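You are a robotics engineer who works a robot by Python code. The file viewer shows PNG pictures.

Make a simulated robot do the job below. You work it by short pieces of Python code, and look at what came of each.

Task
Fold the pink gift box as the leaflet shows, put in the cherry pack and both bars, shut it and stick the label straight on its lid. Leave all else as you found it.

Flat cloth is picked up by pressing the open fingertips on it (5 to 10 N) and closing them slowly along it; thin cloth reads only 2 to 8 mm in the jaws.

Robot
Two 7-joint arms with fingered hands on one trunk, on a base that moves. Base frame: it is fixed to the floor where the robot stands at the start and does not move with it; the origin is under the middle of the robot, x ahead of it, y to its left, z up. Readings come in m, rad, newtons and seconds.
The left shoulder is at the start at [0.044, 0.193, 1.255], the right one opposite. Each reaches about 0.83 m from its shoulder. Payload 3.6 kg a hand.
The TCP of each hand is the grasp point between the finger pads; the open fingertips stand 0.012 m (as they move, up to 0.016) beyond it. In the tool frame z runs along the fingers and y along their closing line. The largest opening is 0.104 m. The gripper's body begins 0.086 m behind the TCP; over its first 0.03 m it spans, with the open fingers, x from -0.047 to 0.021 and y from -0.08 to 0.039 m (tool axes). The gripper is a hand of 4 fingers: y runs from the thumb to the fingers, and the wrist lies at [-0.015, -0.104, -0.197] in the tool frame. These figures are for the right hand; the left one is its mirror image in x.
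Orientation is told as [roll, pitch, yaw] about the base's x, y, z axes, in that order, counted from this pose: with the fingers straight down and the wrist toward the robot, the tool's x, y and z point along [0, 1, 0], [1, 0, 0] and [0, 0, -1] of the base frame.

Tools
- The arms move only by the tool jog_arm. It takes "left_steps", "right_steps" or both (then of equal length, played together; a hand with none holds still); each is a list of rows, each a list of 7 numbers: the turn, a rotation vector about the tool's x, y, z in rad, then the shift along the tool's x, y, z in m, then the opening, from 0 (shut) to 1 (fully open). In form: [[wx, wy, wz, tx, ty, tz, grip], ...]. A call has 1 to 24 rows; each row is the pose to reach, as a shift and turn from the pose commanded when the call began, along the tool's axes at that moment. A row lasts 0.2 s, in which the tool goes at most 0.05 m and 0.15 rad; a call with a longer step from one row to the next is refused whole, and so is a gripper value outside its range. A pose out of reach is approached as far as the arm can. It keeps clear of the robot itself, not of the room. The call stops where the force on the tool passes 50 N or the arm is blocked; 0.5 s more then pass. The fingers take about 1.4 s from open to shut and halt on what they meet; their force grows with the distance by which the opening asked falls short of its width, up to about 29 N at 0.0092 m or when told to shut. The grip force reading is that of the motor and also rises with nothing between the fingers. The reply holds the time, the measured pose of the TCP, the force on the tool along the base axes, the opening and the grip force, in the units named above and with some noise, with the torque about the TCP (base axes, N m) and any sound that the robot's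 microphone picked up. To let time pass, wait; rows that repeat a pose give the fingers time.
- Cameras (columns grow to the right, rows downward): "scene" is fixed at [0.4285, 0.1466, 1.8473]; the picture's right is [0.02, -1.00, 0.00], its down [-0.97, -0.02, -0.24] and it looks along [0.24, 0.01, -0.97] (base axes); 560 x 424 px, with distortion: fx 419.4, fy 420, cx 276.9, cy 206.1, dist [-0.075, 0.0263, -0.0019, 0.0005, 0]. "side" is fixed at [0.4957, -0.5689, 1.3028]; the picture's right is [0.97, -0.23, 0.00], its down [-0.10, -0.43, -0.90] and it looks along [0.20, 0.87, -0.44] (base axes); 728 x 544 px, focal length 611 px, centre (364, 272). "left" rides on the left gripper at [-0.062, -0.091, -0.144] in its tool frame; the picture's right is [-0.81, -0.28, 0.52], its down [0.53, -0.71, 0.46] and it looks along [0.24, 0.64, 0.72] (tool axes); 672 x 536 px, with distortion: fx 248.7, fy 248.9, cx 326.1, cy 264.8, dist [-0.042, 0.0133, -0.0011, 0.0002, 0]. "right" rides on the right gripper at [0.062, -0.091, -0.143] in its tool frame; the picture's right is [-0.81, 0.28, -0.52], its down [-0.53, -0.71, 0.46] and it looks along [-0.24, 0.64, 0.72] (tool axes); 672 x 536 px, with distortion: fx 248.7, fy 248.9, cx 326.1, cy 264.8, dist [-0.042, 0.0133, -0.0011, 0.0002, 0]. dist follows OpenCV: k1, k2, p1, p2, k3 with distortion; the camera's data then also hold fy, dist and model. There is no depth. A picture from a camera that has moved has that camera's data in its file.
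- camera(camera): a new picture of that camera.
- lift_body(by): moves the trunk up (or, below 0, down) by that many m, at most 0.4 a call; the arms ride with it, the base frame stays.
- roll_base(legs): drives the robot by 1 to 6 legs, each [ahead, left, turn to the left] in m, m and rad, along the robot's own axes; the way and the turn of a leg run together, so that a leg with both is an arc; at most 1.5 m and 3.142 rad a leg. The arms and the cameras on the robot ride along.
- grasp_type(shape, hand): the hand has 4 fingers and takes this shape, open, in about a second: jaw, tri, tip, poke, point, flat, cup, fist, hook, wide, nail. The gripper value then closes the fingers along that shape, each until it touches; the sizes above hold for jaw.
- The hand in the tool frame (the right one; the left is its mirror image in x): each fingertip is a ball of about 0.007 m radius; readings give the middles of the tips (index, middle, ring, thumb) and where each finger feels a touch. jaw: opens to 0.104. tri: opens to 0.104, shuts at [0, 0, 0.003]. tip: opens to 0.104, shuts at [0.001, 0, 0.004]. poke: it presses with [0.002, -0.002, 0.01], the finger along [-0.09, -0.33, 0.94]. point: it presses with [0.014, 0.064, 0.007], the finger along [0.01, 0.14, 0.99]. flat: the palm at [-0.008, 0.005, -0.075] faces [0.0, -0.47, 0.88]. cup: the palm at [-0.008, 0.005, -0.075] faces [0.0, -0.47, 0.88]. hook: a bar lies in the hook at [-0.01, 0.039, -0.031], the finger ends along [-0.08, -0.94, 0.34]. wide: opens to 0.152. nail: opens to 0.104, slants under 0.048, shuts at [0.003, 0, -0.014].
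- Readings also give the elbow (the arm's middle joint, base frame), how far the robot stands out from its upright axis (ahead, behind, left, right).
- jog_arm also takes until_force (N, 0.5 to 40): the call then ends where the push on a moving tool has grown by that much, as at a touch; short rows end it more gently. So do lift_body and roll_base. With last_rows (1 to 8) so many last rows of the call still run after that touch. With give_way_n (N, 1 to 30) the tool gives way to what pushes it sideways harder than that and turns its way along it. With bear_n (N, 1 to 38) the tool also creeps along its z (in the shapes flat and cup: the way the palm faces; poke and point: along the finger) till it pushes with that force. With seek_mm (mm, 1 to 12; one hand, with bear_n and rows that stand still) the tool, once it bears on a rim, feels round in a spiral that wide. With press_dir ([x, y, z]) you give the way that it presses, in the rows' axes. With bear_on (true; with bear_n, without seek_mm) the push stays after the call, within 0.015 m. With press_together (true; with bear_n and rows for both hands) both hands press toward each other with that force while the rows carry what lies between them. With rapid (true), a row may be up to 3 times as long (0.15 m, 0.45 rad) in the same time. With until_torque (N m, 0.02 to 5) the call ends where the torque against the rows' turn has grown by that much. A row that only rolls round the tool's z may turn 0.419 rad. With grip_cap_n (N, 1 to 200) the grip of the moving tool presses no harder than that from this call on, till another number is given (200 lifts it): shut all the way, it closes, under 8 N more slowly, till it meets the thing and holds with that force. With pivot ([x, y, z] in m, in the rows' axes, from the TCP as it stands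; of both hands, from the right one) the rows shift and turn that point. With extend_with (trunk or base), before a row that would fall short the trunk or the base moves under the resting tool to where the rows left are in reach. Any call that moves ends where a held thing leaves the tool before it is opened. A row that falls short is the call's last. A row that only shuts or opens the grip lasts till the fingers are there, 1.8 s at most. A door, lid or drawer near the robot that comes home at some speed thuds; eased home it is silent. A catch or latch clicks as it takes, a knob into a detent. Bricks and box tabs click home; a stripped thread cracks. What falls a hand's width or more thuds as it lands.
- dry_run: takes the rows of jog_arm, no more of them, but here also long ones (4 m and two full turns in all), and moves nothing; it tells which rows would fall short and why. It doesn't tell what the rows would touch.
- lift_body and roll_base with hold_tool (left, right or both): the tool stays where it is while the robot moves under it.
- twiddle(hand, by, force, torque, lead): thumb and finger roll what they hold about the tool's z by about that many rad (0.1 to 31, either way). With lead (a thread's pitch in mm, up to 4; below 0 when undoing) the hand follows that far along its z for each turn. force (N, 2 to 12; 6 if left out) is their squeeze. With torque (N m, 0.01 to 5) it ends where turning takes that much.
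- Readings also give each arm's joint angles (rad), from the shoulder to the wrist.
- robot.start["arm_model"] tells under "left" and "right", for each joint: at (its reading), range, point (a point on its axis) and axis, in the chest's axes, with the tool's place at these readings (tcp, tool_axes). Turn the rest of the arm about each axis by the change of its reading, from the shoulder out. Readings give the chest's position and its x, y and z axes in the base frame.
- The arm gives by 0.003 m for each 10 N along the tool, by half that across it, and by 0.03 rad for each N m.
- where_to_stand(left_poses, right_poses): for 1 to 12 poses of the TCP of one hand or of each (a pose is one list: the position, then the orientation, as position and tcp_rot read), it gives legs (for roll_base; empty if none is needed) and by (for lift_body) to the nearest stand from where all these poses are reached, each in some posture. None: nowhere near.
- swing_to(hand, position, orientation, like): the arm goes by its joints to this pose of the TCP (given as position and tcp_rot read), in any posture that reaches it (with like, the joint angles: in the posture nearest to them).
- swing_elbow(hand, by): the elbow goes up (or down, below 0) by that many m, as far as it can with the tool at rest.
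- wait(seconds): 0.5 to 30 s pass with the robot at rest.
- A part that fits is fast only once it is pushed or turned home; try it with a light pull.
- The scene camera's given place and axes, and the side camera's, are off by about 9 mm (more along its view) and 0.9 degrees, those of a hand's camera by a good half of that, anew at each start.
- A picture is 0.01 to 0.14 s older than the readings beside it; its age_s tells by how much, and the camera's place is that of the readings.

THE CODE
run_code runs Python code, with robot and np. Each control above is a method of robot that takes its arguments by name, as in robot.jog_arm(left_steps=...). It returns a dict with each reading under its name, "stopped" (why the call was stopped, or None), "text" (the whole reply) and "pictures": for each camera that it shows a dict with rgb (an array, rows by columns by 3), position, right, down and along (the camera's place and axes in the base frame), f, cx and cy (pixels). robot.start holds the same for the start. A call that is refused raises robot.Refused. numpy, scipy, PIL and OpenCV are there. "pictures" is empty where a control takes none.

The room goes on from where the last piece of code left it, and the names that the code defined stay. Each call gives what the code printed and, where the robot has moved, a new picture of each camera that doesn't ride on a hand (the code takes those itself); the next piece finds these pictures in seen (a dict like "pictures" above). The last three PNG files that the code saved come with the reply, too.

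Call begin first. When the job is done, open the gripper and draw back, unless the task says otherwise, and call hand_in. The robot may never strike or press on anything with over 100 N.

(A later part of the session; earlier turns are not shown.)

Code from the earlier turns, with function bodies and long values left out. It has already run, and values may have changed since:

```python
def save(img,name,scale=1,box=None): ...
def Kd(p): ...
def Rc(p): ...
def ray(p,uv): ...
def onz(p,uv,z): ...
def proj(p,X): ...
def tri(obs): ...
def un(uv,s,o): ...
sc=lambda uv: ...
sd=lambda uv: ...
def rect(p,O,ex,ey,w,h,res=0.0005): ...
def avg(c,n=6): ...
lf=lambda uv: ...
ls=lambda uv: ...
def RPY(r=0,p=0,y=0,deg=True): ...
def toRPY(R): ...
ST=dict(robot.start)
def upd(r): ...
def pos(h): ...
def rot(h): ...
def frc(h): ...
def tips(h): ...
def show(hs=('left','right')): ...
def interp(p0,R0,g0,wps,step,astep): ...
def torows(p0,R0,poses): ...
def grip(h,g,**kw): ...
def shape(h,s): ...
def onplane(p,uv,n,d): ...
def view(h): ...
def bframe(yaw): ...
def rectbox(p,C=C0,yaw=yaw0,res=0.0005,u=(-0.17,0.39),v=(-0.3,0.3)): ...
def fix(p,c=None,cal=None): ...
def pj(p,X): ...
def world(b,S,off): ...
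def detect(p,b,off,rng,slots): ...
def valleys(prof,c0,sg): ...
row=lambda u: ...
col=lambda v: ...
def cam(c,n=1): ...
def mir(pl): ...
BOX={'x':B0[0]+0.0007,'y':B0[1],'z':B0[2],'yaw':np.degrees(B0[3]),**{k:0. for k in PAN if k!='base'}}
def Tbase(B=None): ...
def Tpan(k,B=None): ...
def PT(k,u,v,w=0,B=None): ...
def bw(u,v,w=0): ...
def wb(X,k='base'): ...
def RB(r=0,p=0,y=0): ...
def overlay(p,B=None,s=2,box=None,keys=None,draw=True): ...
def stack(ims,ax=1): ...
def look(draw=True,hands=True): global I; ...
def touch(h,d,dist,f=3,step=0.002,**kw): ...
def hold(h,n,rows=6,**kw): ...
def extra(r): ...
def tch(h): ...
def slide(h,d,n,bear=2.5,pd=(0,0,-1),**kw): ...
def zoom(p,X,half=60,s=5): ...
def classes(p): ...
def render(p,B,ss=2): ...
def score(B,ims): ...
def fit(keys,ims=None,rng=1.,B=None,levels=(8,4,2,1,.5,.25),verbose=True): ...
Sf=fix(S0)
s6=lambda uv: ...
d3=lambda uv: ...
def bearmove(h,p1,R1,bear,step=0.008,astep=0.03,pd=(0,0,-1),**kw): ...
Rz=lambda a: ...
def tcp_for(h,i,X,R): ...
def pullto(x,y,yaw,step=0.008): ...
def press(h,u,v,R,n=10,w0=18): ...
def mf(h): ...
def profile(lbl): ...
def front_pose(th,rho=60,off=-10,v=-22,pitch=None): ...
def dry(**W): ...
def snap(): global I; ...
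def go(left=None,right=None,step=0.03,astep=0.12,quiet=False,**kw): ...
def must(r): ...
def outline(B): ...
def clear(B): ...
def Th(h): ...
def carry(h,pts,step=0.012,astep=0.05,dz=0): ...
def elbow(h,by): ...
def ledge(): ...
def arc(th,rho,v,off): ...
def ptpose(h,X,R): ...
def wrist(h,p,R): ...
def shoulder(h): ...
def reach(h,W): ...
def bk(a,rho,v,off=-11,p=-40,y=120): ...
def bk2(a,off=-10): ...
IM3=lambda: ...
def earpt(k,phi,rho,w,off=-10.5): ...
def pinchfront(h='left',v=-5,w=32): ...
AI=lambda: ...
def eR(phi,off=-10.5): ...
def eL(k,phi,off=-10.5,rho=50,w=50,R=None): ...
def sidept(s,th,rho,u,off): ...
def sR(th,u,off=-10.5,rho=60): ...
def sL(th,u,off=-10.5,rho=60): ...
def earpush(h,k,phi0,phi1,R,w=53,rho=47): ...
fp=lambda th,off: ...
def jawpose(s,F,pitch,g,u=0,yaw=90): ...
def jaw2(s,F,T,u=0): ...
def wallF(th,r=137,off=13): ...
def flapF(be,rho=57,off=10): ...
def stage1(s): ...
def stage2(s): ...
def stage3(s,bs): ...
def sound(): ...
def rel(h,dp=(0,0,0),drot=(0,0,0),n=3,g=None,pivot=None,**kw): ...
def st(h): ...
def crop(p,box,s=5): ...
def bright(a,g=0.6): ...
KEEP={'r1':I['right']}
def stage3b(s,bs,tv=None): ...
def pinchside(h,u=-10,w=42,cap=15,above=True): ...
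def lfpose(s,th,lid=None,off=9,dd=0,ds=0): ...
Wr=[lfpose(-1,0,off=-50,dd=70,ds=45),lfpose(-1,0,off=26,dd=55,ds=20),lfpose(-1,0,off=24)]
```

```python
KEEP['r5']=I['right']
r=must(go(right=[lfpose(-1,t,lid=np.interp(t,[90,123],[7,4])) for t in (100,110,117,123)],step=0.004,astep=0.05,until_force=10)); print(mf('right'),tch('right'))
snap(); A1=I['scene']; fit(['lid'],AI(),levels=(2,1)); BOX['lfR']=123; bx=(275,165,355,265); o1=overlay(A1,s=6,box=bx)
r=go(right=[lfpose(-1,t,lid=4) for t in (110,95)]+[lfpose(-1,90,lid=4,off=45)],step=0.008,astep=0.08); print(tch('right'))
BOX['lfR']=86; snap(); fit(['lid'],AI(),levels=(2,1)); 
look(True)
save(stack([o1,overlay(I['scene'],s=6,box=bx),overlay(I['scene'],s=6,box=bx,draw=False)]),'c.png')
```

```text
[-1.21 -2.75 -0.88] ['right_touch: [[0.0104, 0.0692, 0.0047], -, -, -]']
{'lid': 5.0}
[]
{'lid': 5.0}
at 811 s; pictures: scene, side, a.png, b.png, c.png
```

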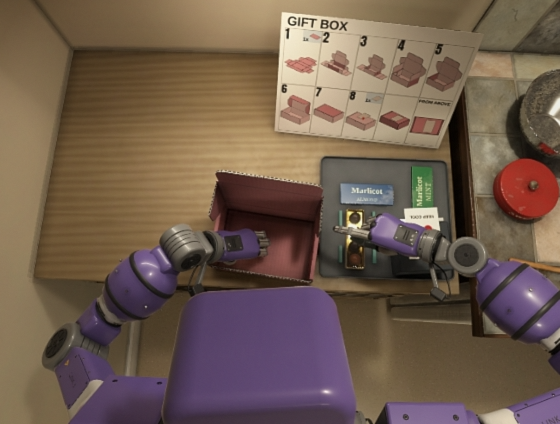

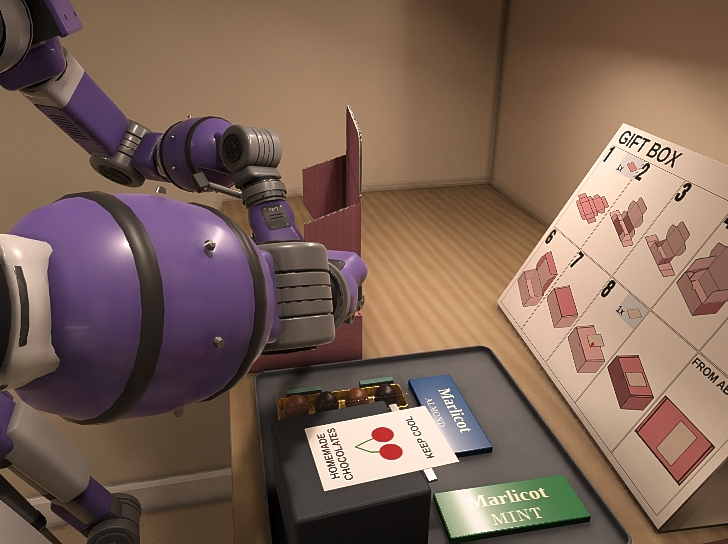

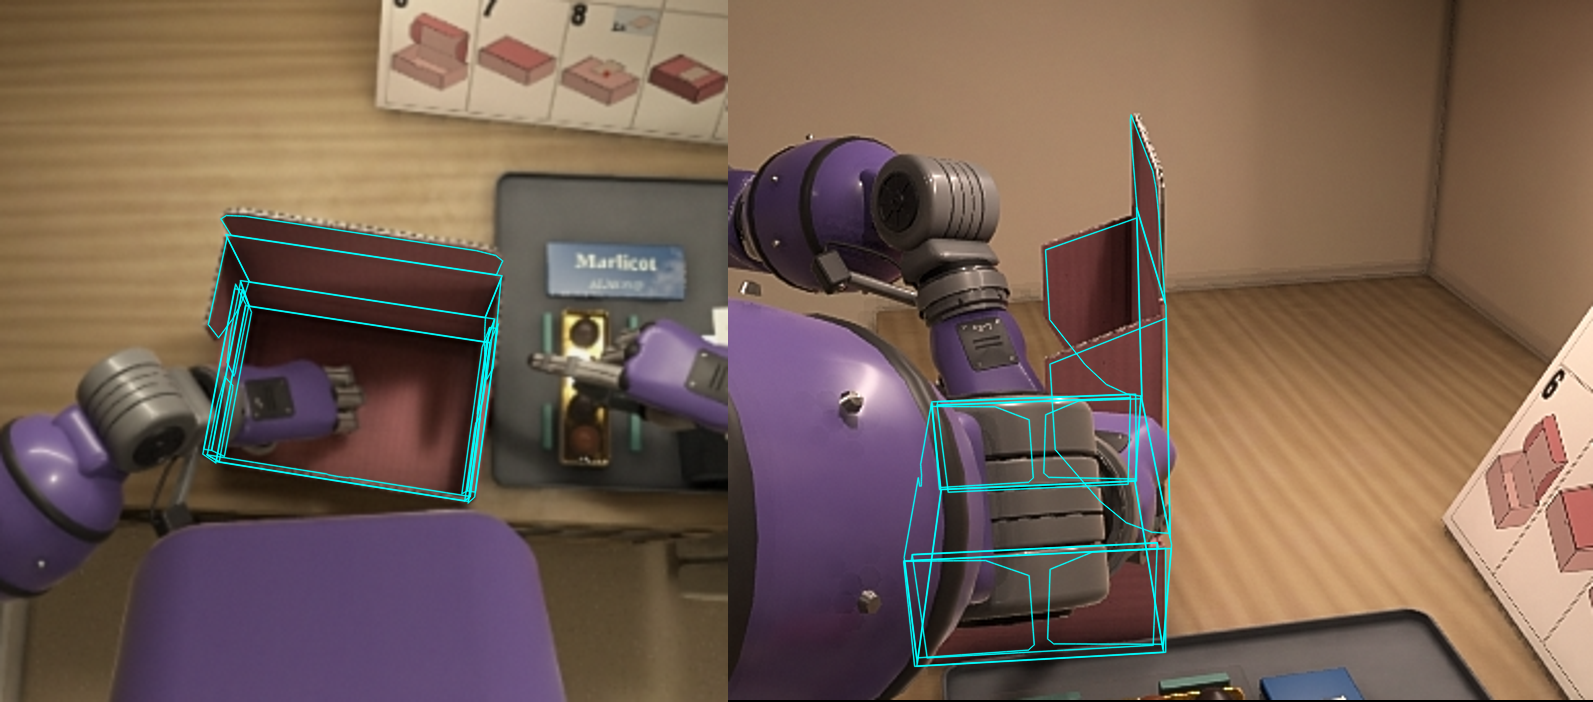

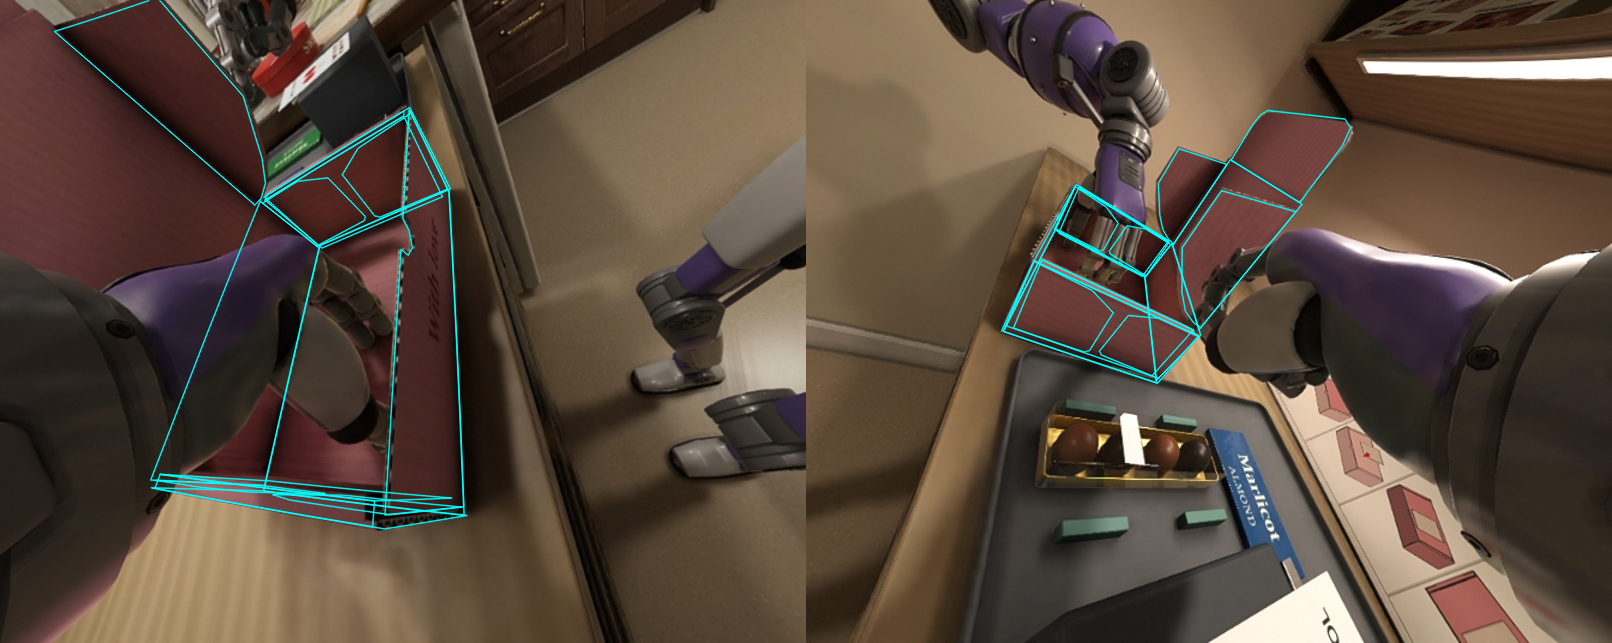

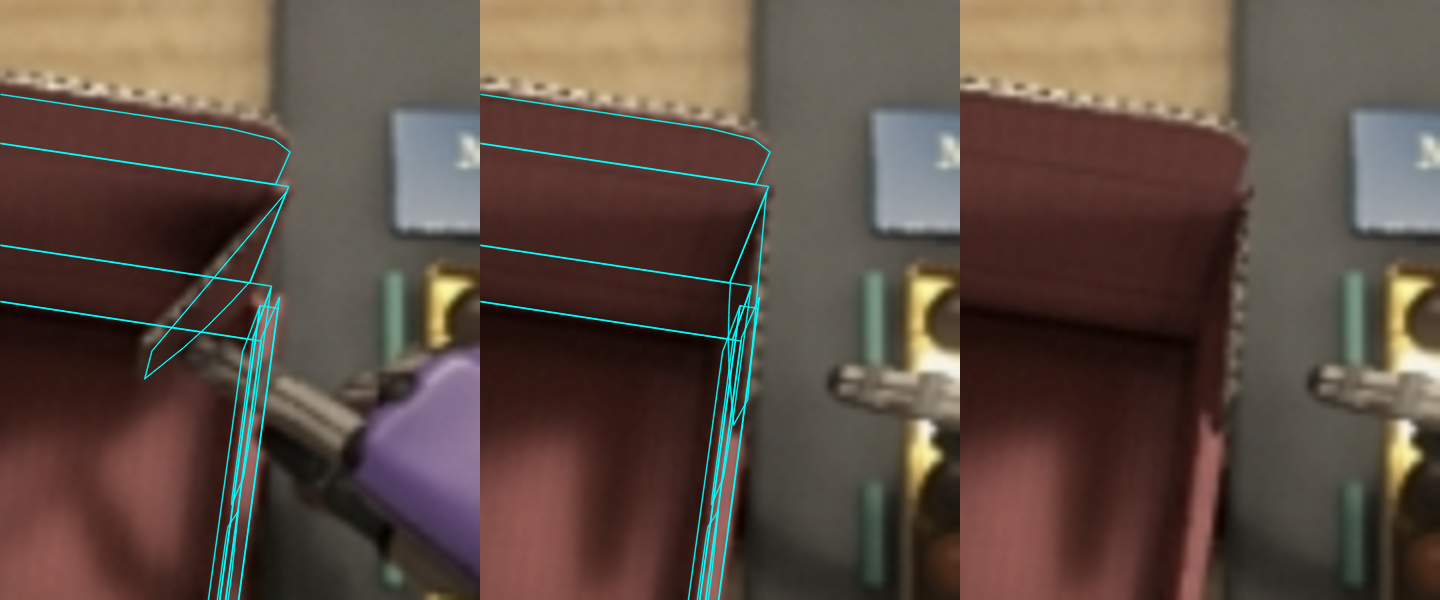

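```python
KEEP['r6']=I['right']; BOX.update(lfR=85,tuck=1,lid=4.5)
must(go(right=[(pos('right')+[-0.05,-0.04,0.06],RPY(0,-20,50)),(np.array([0.52,-0.04,1.15]),RPY(0,-15,15))],step=0.025))
shape('right','jaw')
upd(robot.roll_base(legs=[[-0.11,0,0]],hold_tool='both')); show(); print(ST['robot x, y, heading'],ledge())
def tkpose(th,g,rho=50,v=-50,lead=None,lid=None,back=0,roll=0):
    B=dict(BOX,tuck=th); 
    if lid is not None: B['lid']=lid
    X=PT('tuck',291.3+rho,v,-1.35,B)
    a=th+B['lid']+B['back']-90
    if lead is None: lead=np.interp(th,[0,30,108],[12,12,-6])
    R=RB(0,-(a+lead),0)
    return (X-R@np.array([0,0,0.0035+back/1000]),R,g)
Wt=[tkpose(0,0.4,back=50),tkpose(0,0.4)]+[tkpose(t,0) for t in range(10,111,10)]
reach('right',Wt); dry(right=Wt)
snap(); fit(['x','y','yaw','lid','tuck'],AI(),levels=(2,1,.5),B=dict(BOX))
look(True)
```

```text
> ['right hand out of reach, approached as far as the arm can: row 6 (row 6: joint 4 at its end (1 is at the shoulder); short by 0.015 m and 0.07 rad)']
Traceback (most recent call last):
  File "code101", line 2, in <module>
    must(go(right=[(pos('right')+[-0.05,-0.04,0.06],RPY(0,-20,50)),(np.array([0.52,-0.04,1.15]),RPY(0,-15,15))],step=0.025))
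    ~~~~^^^^^^^^^^^^^^^^^^^^^^^^^^^^^^^^^^^^^^^^^^^^^^^^^^^^^^^^^^^^^^^^^^^^^^^^^^^^^^^^^^^^^^^^^^^^^^^^^^^^^^^^^^^^^^^^^^^^
  File "code35", line 20, in must
    if r['stopped'] or r.get('short'): raise RuntimeError('move did not finish: '+str(r['stopped']))
                                       ^^^^^^^^^^^^^^^^^^^^^^^^^^^^^^^^^^^^^^^^^^^^^^^^^^^^^^^^^^^^^
RuntimeError: move did not finish: None
at 813 s; pictures: scene, side
```

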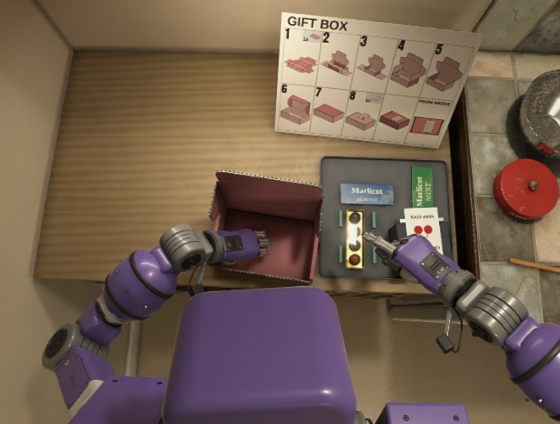

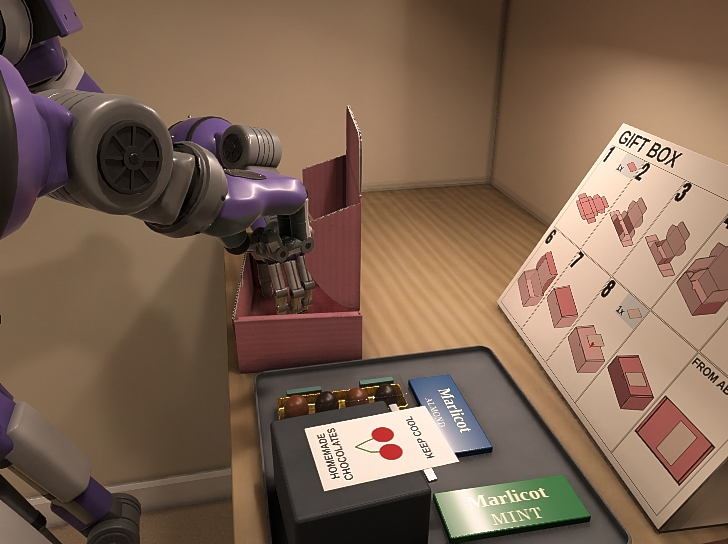

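```python
upd(robot.roll_base(legs=[[-0.12,0,0]],hold_tool='both')); show(); print(ST['robot x, y, heading'],ledge())
must(go(right=[(np.array([0.52,-0.04,1.15]),RPY(0,-15,15))],step=0.025))
shape('right','jaw')
def tkpose(th,g,rho=50,v=-50,lead=None,lid=None,back=0,roll=0):
    B=dict(BOX,tuck=th); 
    if lid is not None: B['lid']=lid
    X=PT('tuck',291.3+rho,v,-1.35,B)
    a=th+B['lid']+B['back']-90
    if lead is None: lead=np.interp(th,[0,30,108],[12,12,-6])
    R=RB(0,-(a+lead),0)
    return (X-R@np.array([0,0,0.0035+back/1000]),R,g)
Wt=[tkpose(0,0.4,back=50),tkpose(0,0.4)]+[tkpose(t,0) for t in range(10,111,10)]
reach('right',Wt); dry(right=Wt)
snap(); fit(['x','y','yaw','lid','tuck'],AI(),levels=(2,1,.5),B=dict(BOX))
look(True)
```

```text
left p [0.5486 0.2283 0.8744] rpy [  0.2   0.1 -74.3] F [-1.2 -2.5 20.3] w 0.0563 gf 0.3 elb [0.2905, 0.4797, 1.0362]
right p [ 0.532  -0.0636  1.0553] rpy [  0.3 -19.   42.3] F [ 0.3  0.7 -0.1] w 0.0 gf 0.0 elb [0.1837, -0.3495, 1.2307]
[0.0691, 0.1505, -0.001] 0.561
wrist dist [0.427, 0.428, 0.394, 0.369, 0.353, 0.348, 0.351, 0.362, 0.381, 0.405, 0.434, 0.466, 0.502]
every row is in reach
right fingertips at the last pose, as now bent (base frame): [[0.586, 0.137, 1.121], [0.586, 0.12, 1.118], [0.581, 0.104, 1.115], [0.613, 0.128, 1.011]]
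{'x': 0.5735, 'y': 0.1815, 'yaw': -7.7, 'lid': 4.5, 'tuck': 1.0}
at 819 s; pictures: scene, side, a.png, b.png
```

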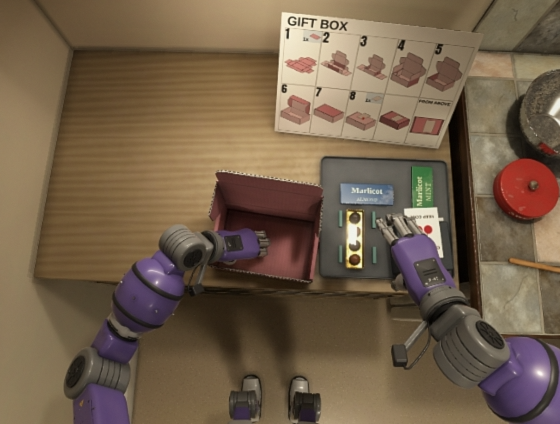

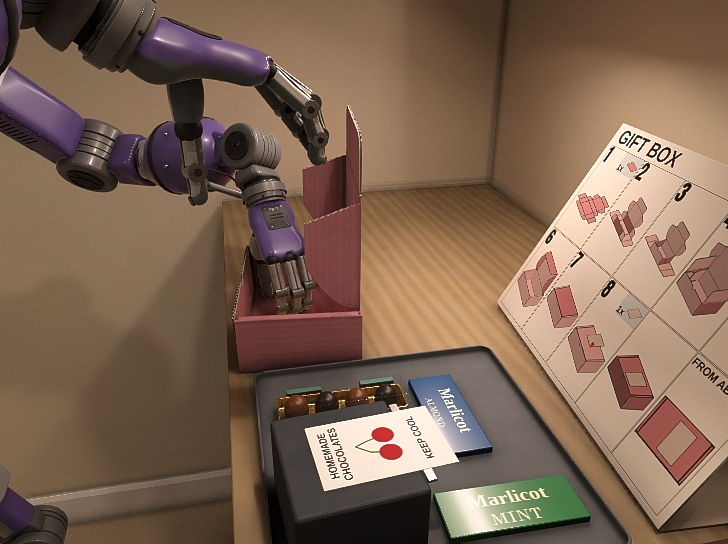

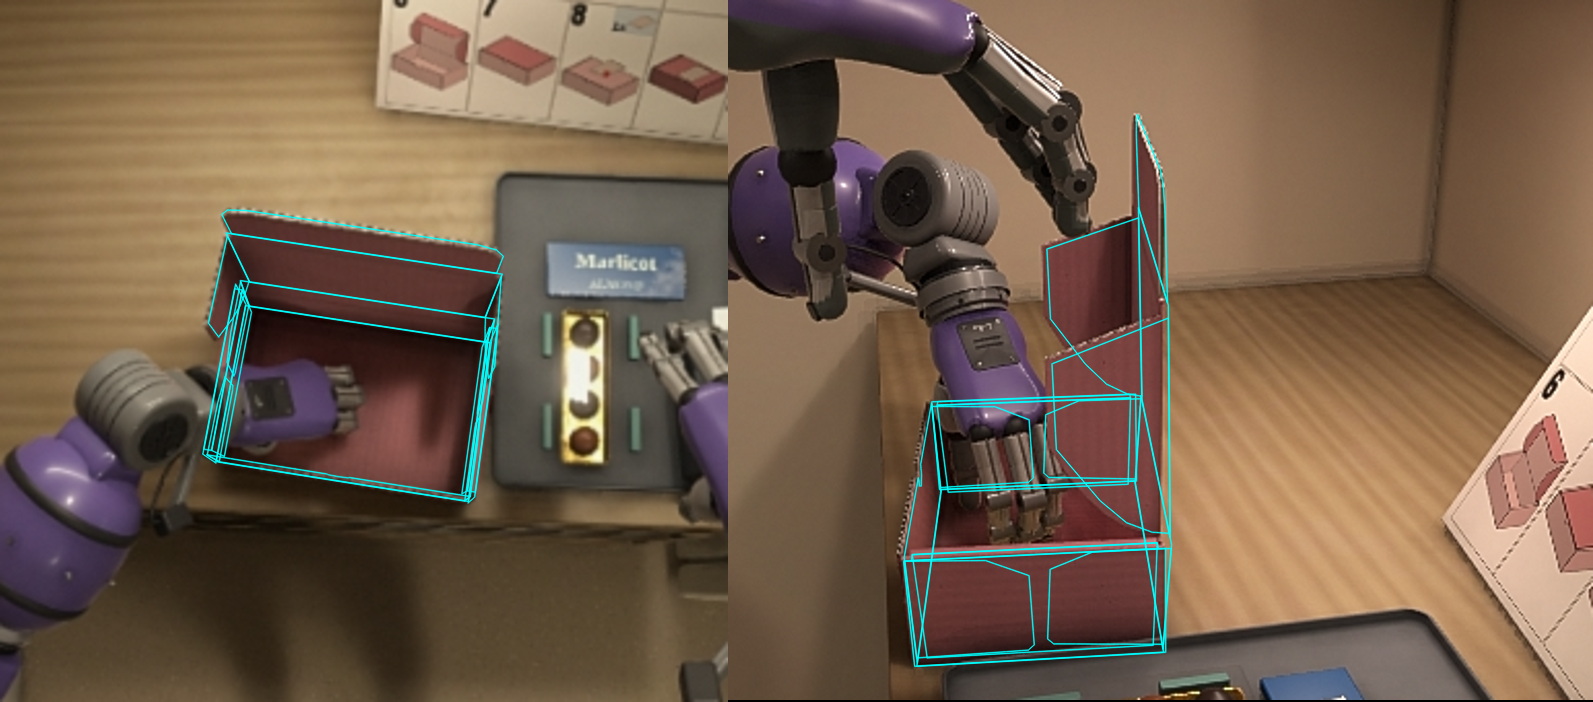

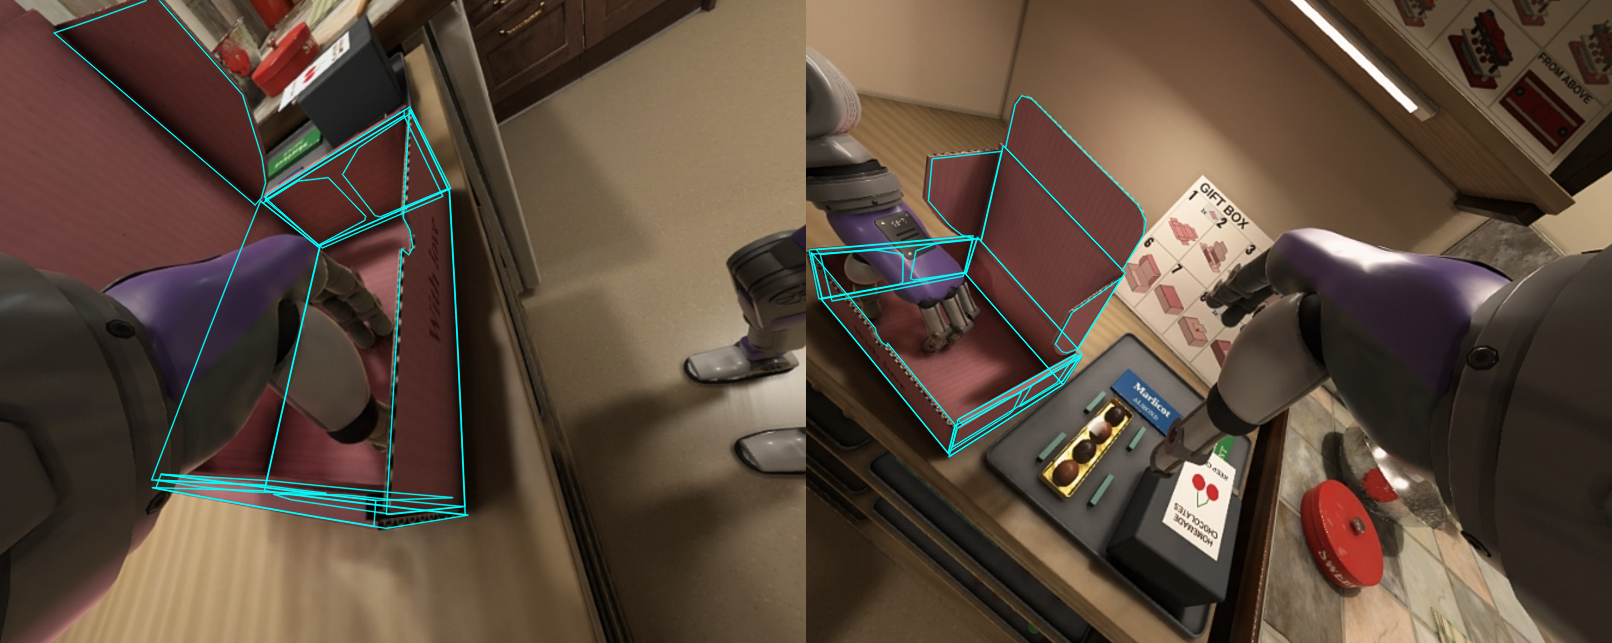

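```python
KEEP['r7']=I['right']
VT=-44
p0=tkpose(0,0.4,back=55,v=VT)
must(go(right=[(np.array([0.55,0.0,1.21]),RPY(0,-15,5),0.4),(p0[0]+[0,0,0.01],p0[1],0.4),p0],step=0.025))
must(go(right=[tkpose(0,0.4,v=VT)],step=0.01,until_force=3))
grip('right',0,grip_cap_n=18); st('right'); print(tch('right'))
r=go(right=[tkpose(t,0,v=VT) for t in (5,10,15,20,25,30,35,40,45)],step=0.005,astep=0.05,until_force=14); print(mf('right'),tch('right'),r['stopped'])
BOX['tuck']=45; snap(); fit(['lid','tuck'],AI(),levels=(2,1),B=dict(BOX))
look(True)
```

```text
right F [-1.1 -1.4  0.4] w 0.0001 gf 18.2 [[-34.7, 266.0], [-55.8, 265.8], [-70.6, 271.0], [-43.1, 264.4]]
['right_touch: [[0.01, -0.0032, 0.0034], [-0.0111, -0.0027, 0.0029], [-0.0275, -0.0021, -0.0006], [0.0005, -0.0051, 0.0041]]']
[-2.23 -0.6   9.37] ['right_touch: [[0.0057, -0.0008, 0.0026], [-0.0097, -0.001, 0.0026], [-0.0271, -0.0002, -0.001], [-0.0003, -0.0035, 0.0033]]'] None
{'lid': 8.5, 'tuck': 32.0}
at 832 s; pictures: scene, side, a.png, b.png
```

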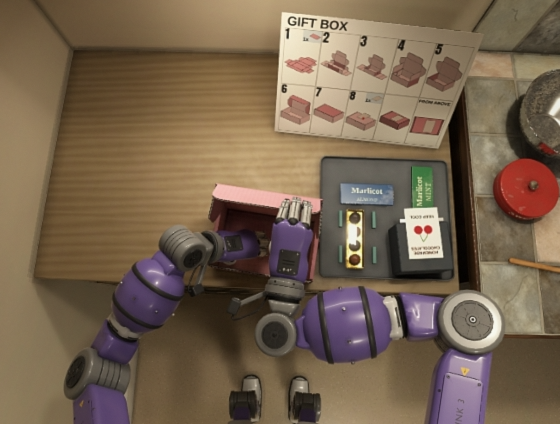

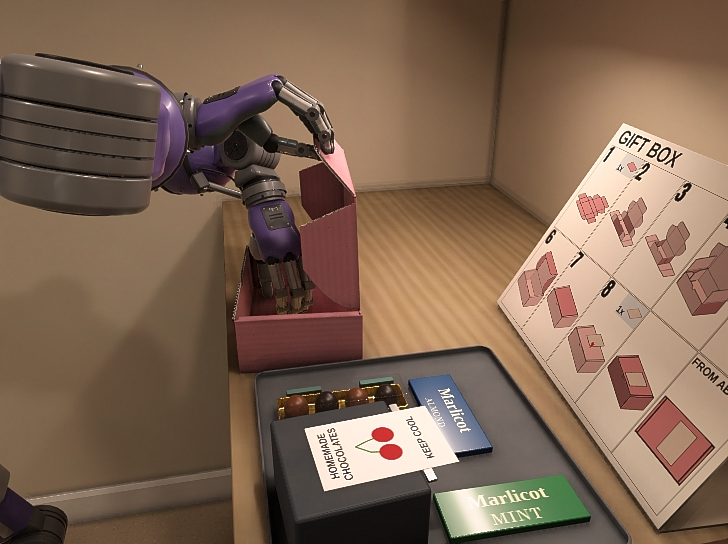

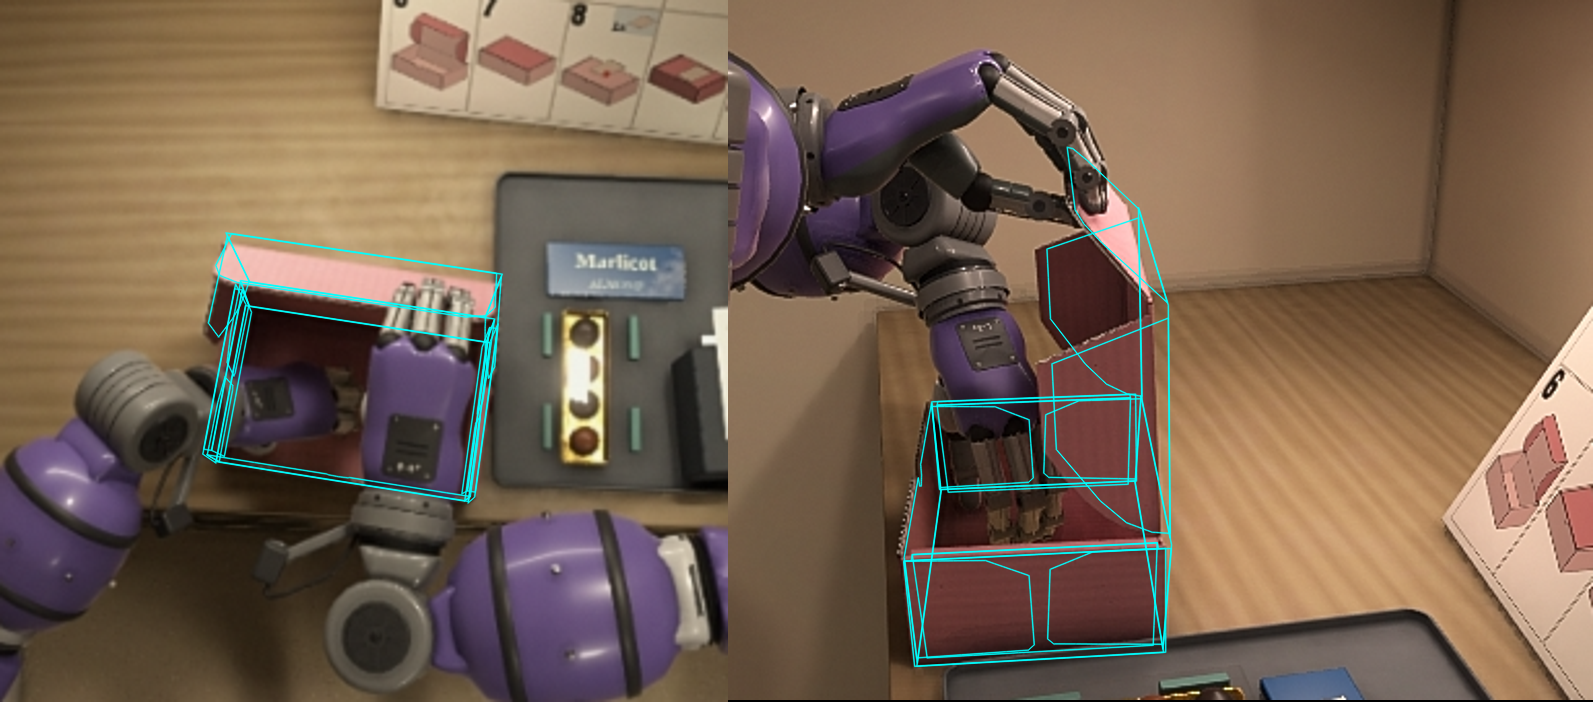

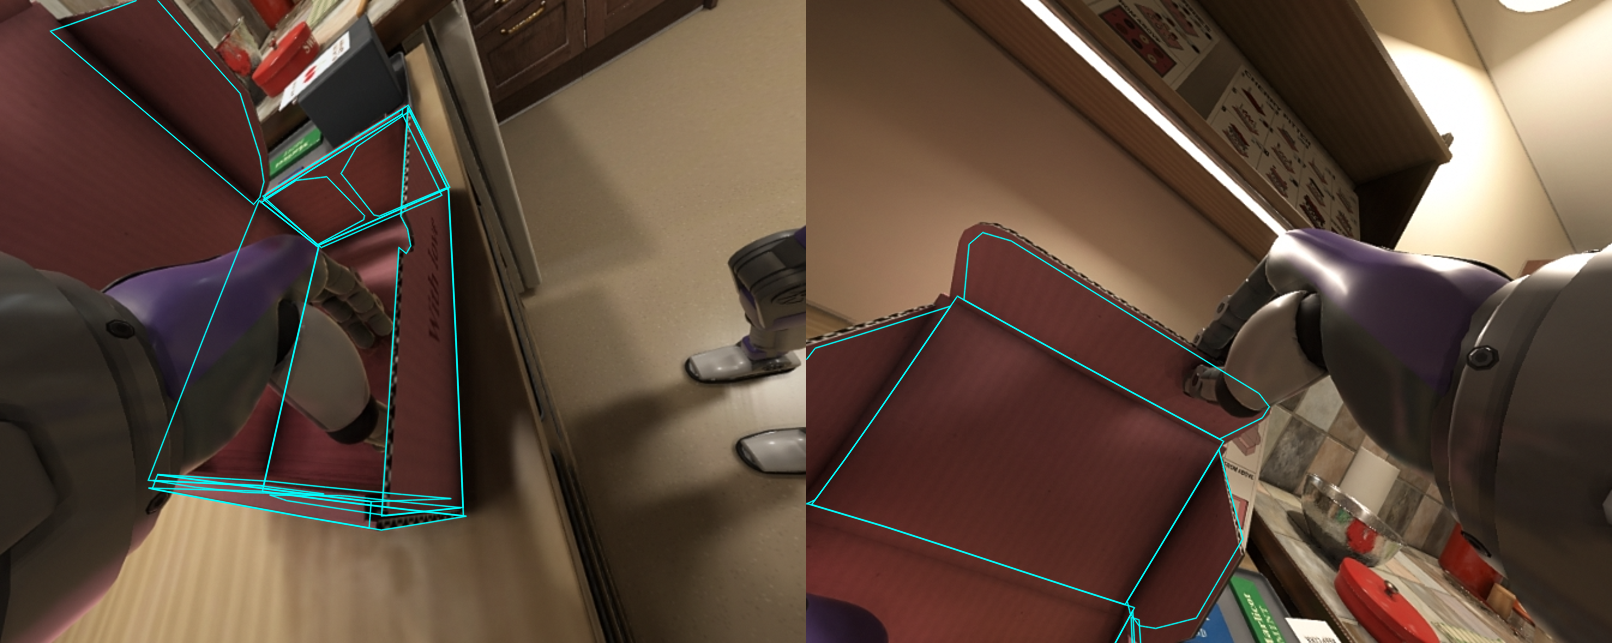

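```python
r=go(right=[tkpose(t,0,v=VT) for t in range(50,81,5)],step=0.005,astep=0.06,until_force=10); print(mf('right'),tch('right'),r['stopped'])
r=go(right=[tkpose(t,0,v=VT) for t in range(85,106,5)],step=0.005,astep=0.06,until_force=10); print(mf('right'),tch('right'),r['stopped'])
BOX['tuck']=103; snap(); fit(['lid','tuck'],AI(),levels=(2,1),B=dict(BOX))
look(True)
```

```text
[-1.36  1.27  4.62] ['right_touch: [[0.0064, -0.0008, 0.0025], [-0.0122, -0.0019, 0.0041], [-0.0267, -0.0021, 0.0011], [-0.0001, -0.0045, 0.0019]]'] None
[-1.07  1.37  4.65] ['right_touch: [[0.0066, -0.0016, 0.0052], [-0.0098, -0.0007, 0.0039], [-0.0277, -0.0019, 0.0005], [0.0002, -0.005, 0.0016]]'] None
{'lid': 5.5, 'tuck': 104.0}
at 839 s; pictures: scene, side, a.png, b.png
```

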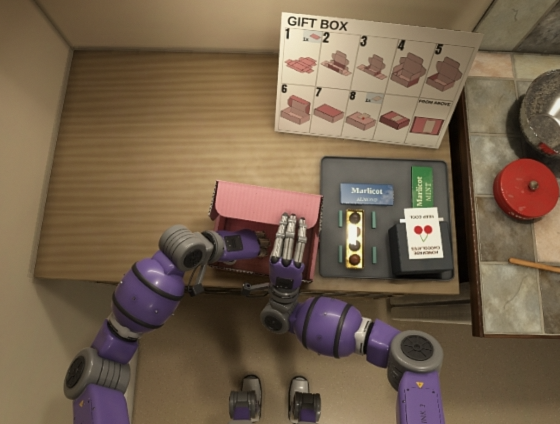

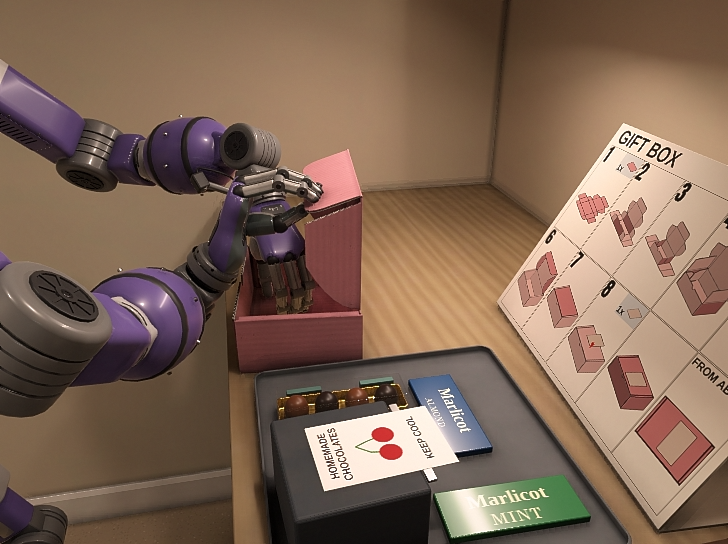

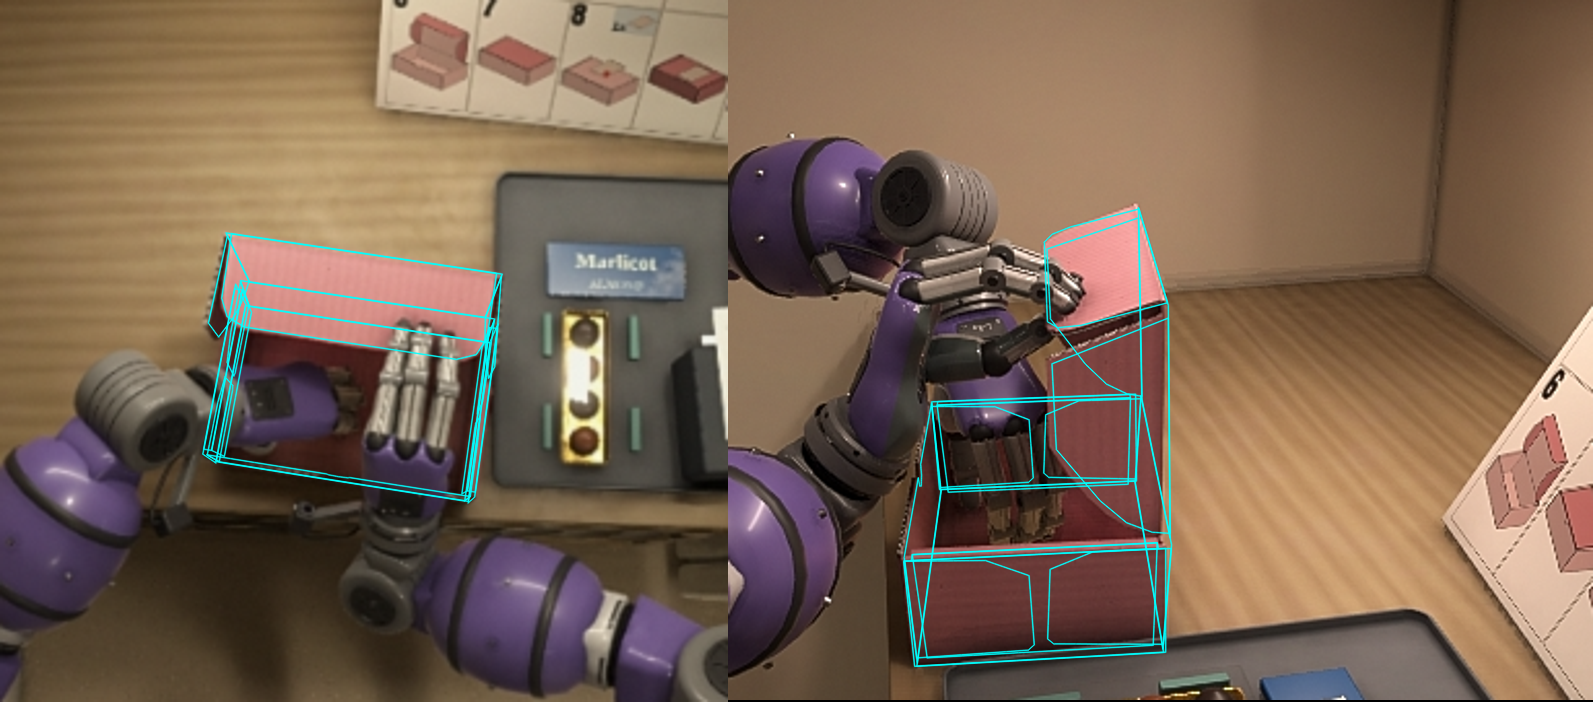

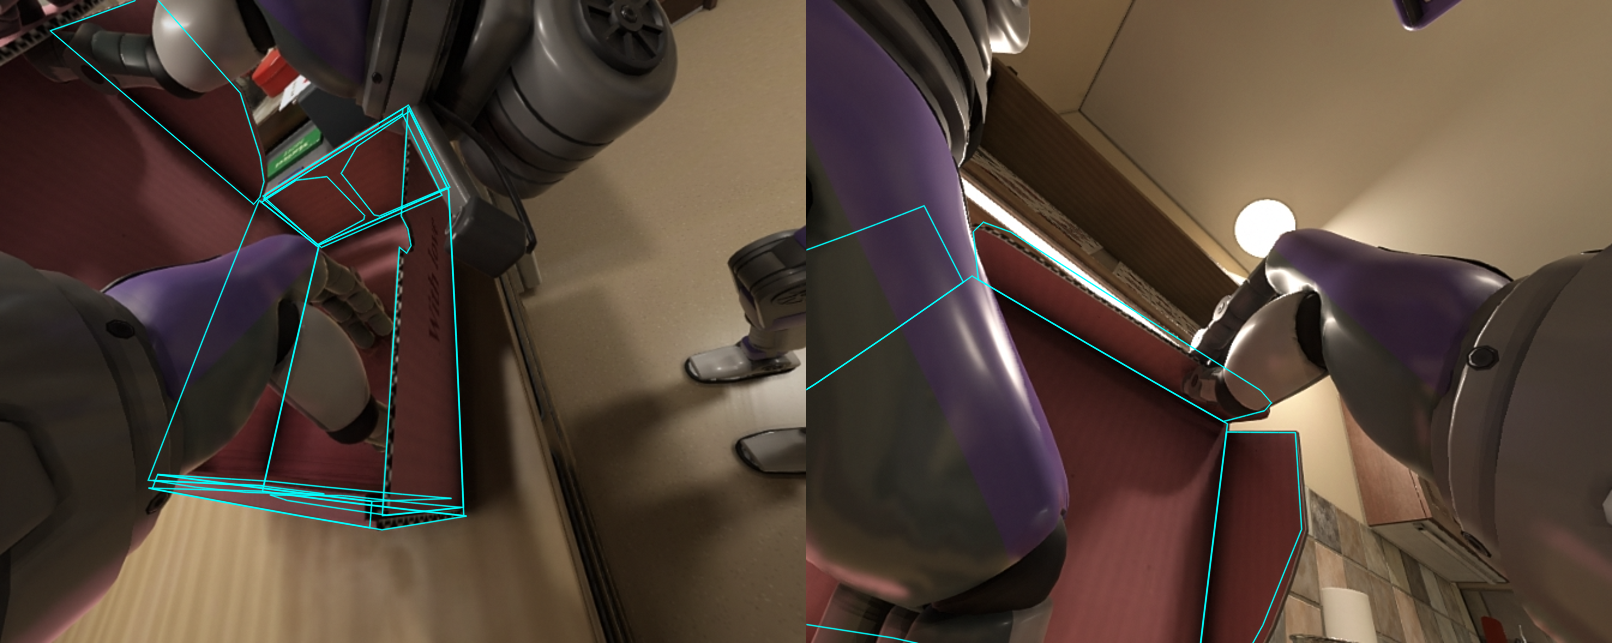

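```python
r=go(right=[tkpose(t,0,v=VT) for t in (108,111)],step=0.004,astep=0.06,until_force=8); print(mf('right'),r['stopped'])
snap(); B_=dict(BOX,tuck=110); fit(['lid','tuck'],AI(),levels=(2,1),B=B_)
r=must(go(right=[tkpose(t,0,v=VT,lid=l,lead=0) for t,l in ((100,4),(90,0),(82,-6),(80,-14))],step=0.006,astep=0.07)); print(mf('right'))
r=must(go(right=[tkpose(t,0,v=VT,lid=l,lead=0) for t,l in ((78,-8),)],step=0.006,astep=0.07)); print(mf('right'))
grip('right',0.35)
must(go(right=[tkpose(78,0.35,v=VT,lid=-8,lead=0,back=55)],step=0.015))
BOX.update(tuck=78,lid=-6); snap(); fit(['lid','tuck'],AI(),levels=(2,1))
look(True)
```

```text
[-2.52  2.68  5.58] None
{'lid': 4.5, 'tuck': 109.0}
[-0.59  2.77  1.85]
[0.03 5.25 1.22]
{'lid': -4.0, 'tuck': 78.0}
at 849 s; pictures: scene, side, a.png, b.png
```

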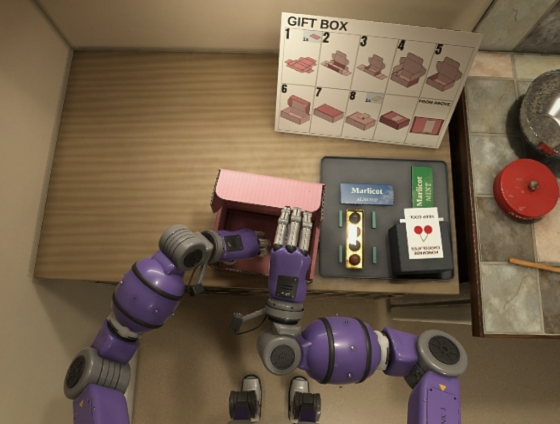

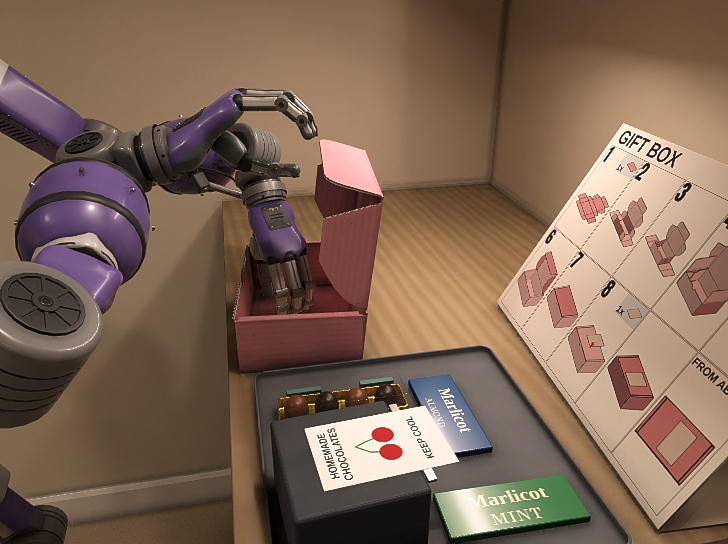

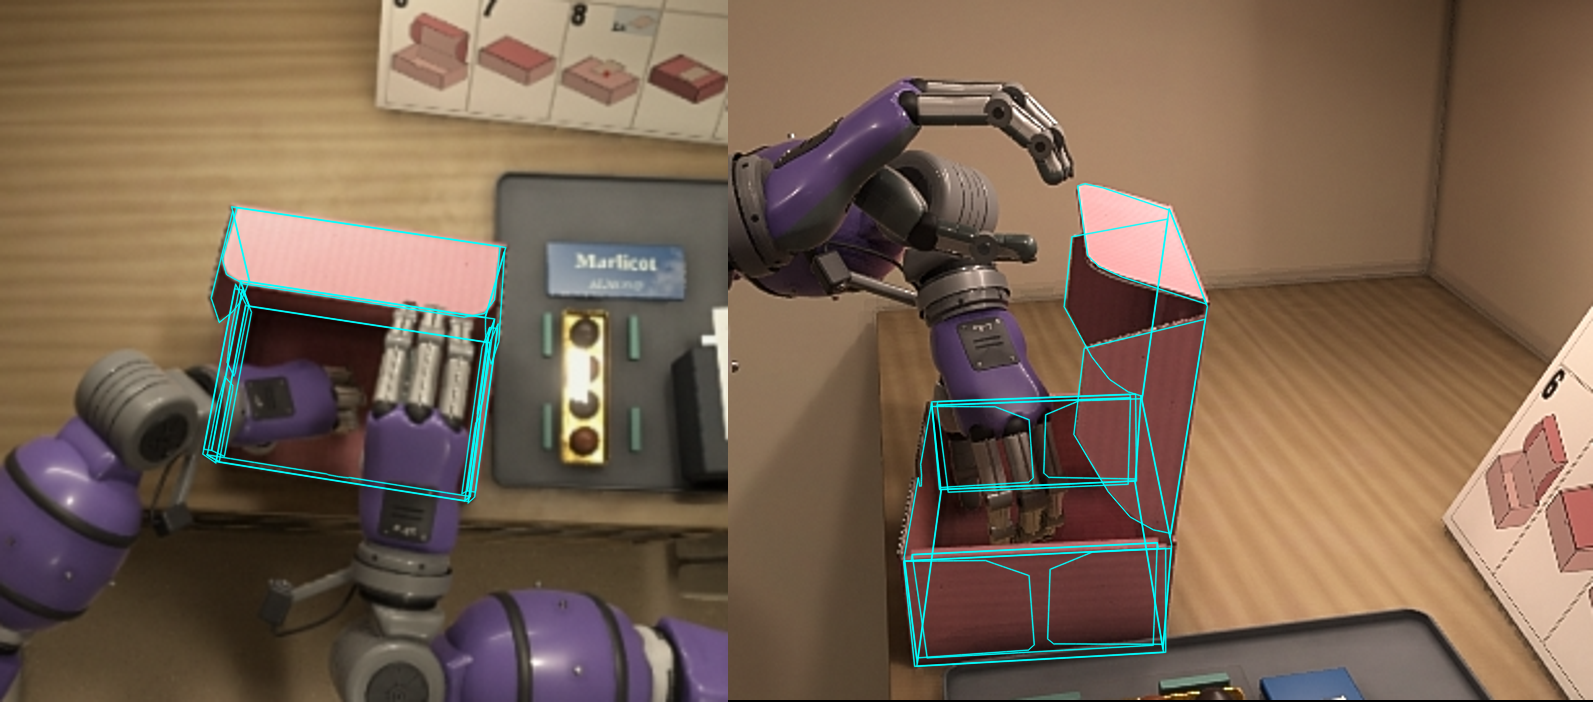

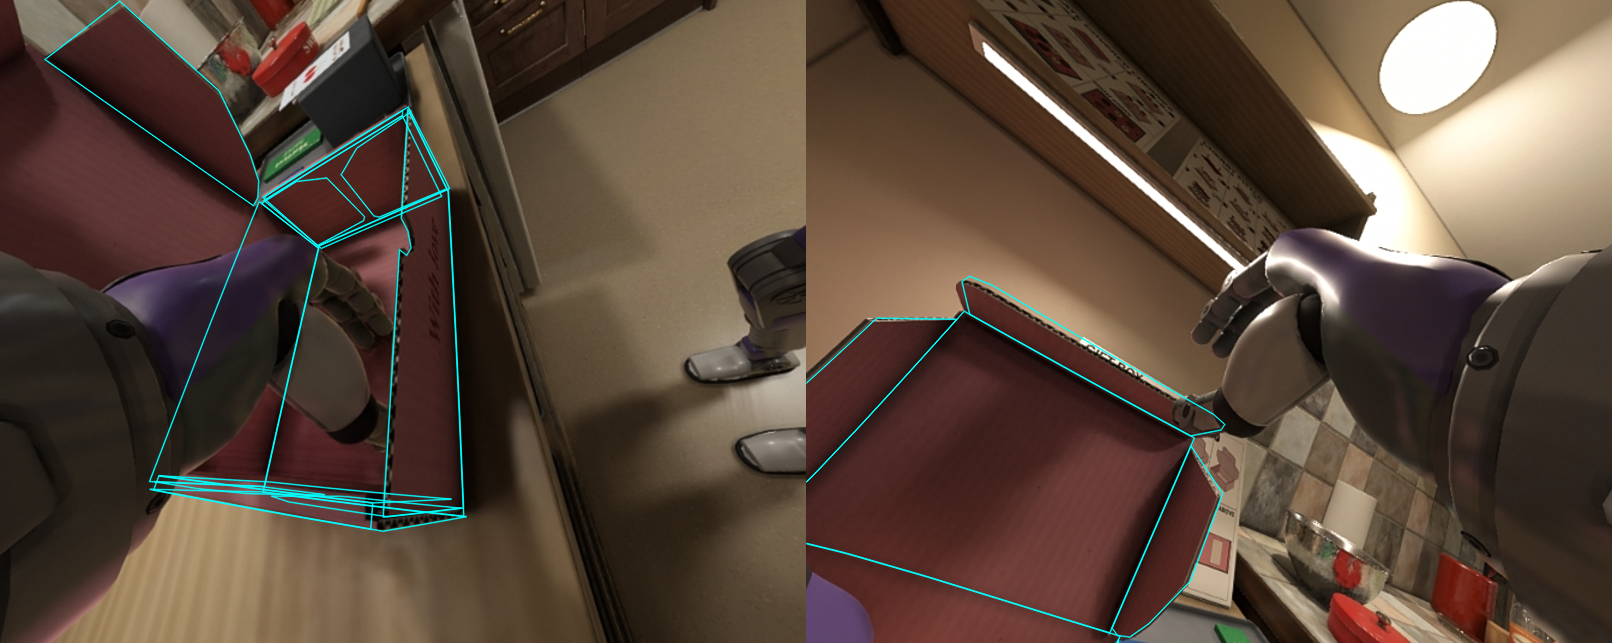

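```python
must(go(right=[(pos('right')+[-0.05,-0.10,0.02],RPY(0,-45,10)),(np.array([0.50,-0.10,1.12]),RPY(0,-20,45))],step=0.025))
r=go(left=[(pos('left')+[0,0,0.015],None)],step=0.008,quiet=True)
must(go(left=[(bw(-46,45,100),None),(bw(-50,112.5,102),RB(0,-5,-88),0.4)],step=0.015,until_force=4))
must(go(left=[(bw(-40,112.5,42),RB(0,-5,-90),0.4)],step=0.012,until_force=4)); grip('left',0,grip_cap_n=18); st('left')
snap(); fit(['x','y','yaw'],AI(),levels=(2,1,.5))
r=carry('left',[(0.570,0.21,-4),(0.565,0.262,1.0)],step=0.008)
grip('left',0.4); print(ledge())
snap(); fit(['x','y','yaw','lid'],AI(),levels=(2,1,.5))
look(True)
```

```text
> ['right hand out of reach, approached as far as the arm can: row 4 (row 4: joint 4 at its end (1 is at the shoulder); short by 0.012 m and 0.052 rad)']
Traceback (most recent call last):
  File "code106", line 1, in <module>
    must(go(right=[(pos('right')+[-0.05,-0.10,0.02],RPY(0,-45,10)),(np.array([0.50,-0.10,1.12]),RPY(0,-20,45))],step=0.025))
    ~~~~^^^^^^^^^^^^^^^^^^^^^^^^^^^^^^^^^^^^^^^^^^^^^^^^^^^^^^^^^^^^^^^^^^^^^^^^^^^^^^^^^^^^^^^^^^^^^^^^^^^^^^^^^^^^^^^^^^^^
  File "code35", line 20, in must
    if r['stopped'] or r.get('short'): raise RuntimeError('move did not finish: '+str(r['stopped']))
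                                       ^^^^^^^^^^^^^^^^^^^^^^^^^^^^^^^^^^^^^^^^^^^^^^^^^^^^^^^^^^^^^
RuntimeError: move did not finish: None
at 850 s; pictures: scene, side
```

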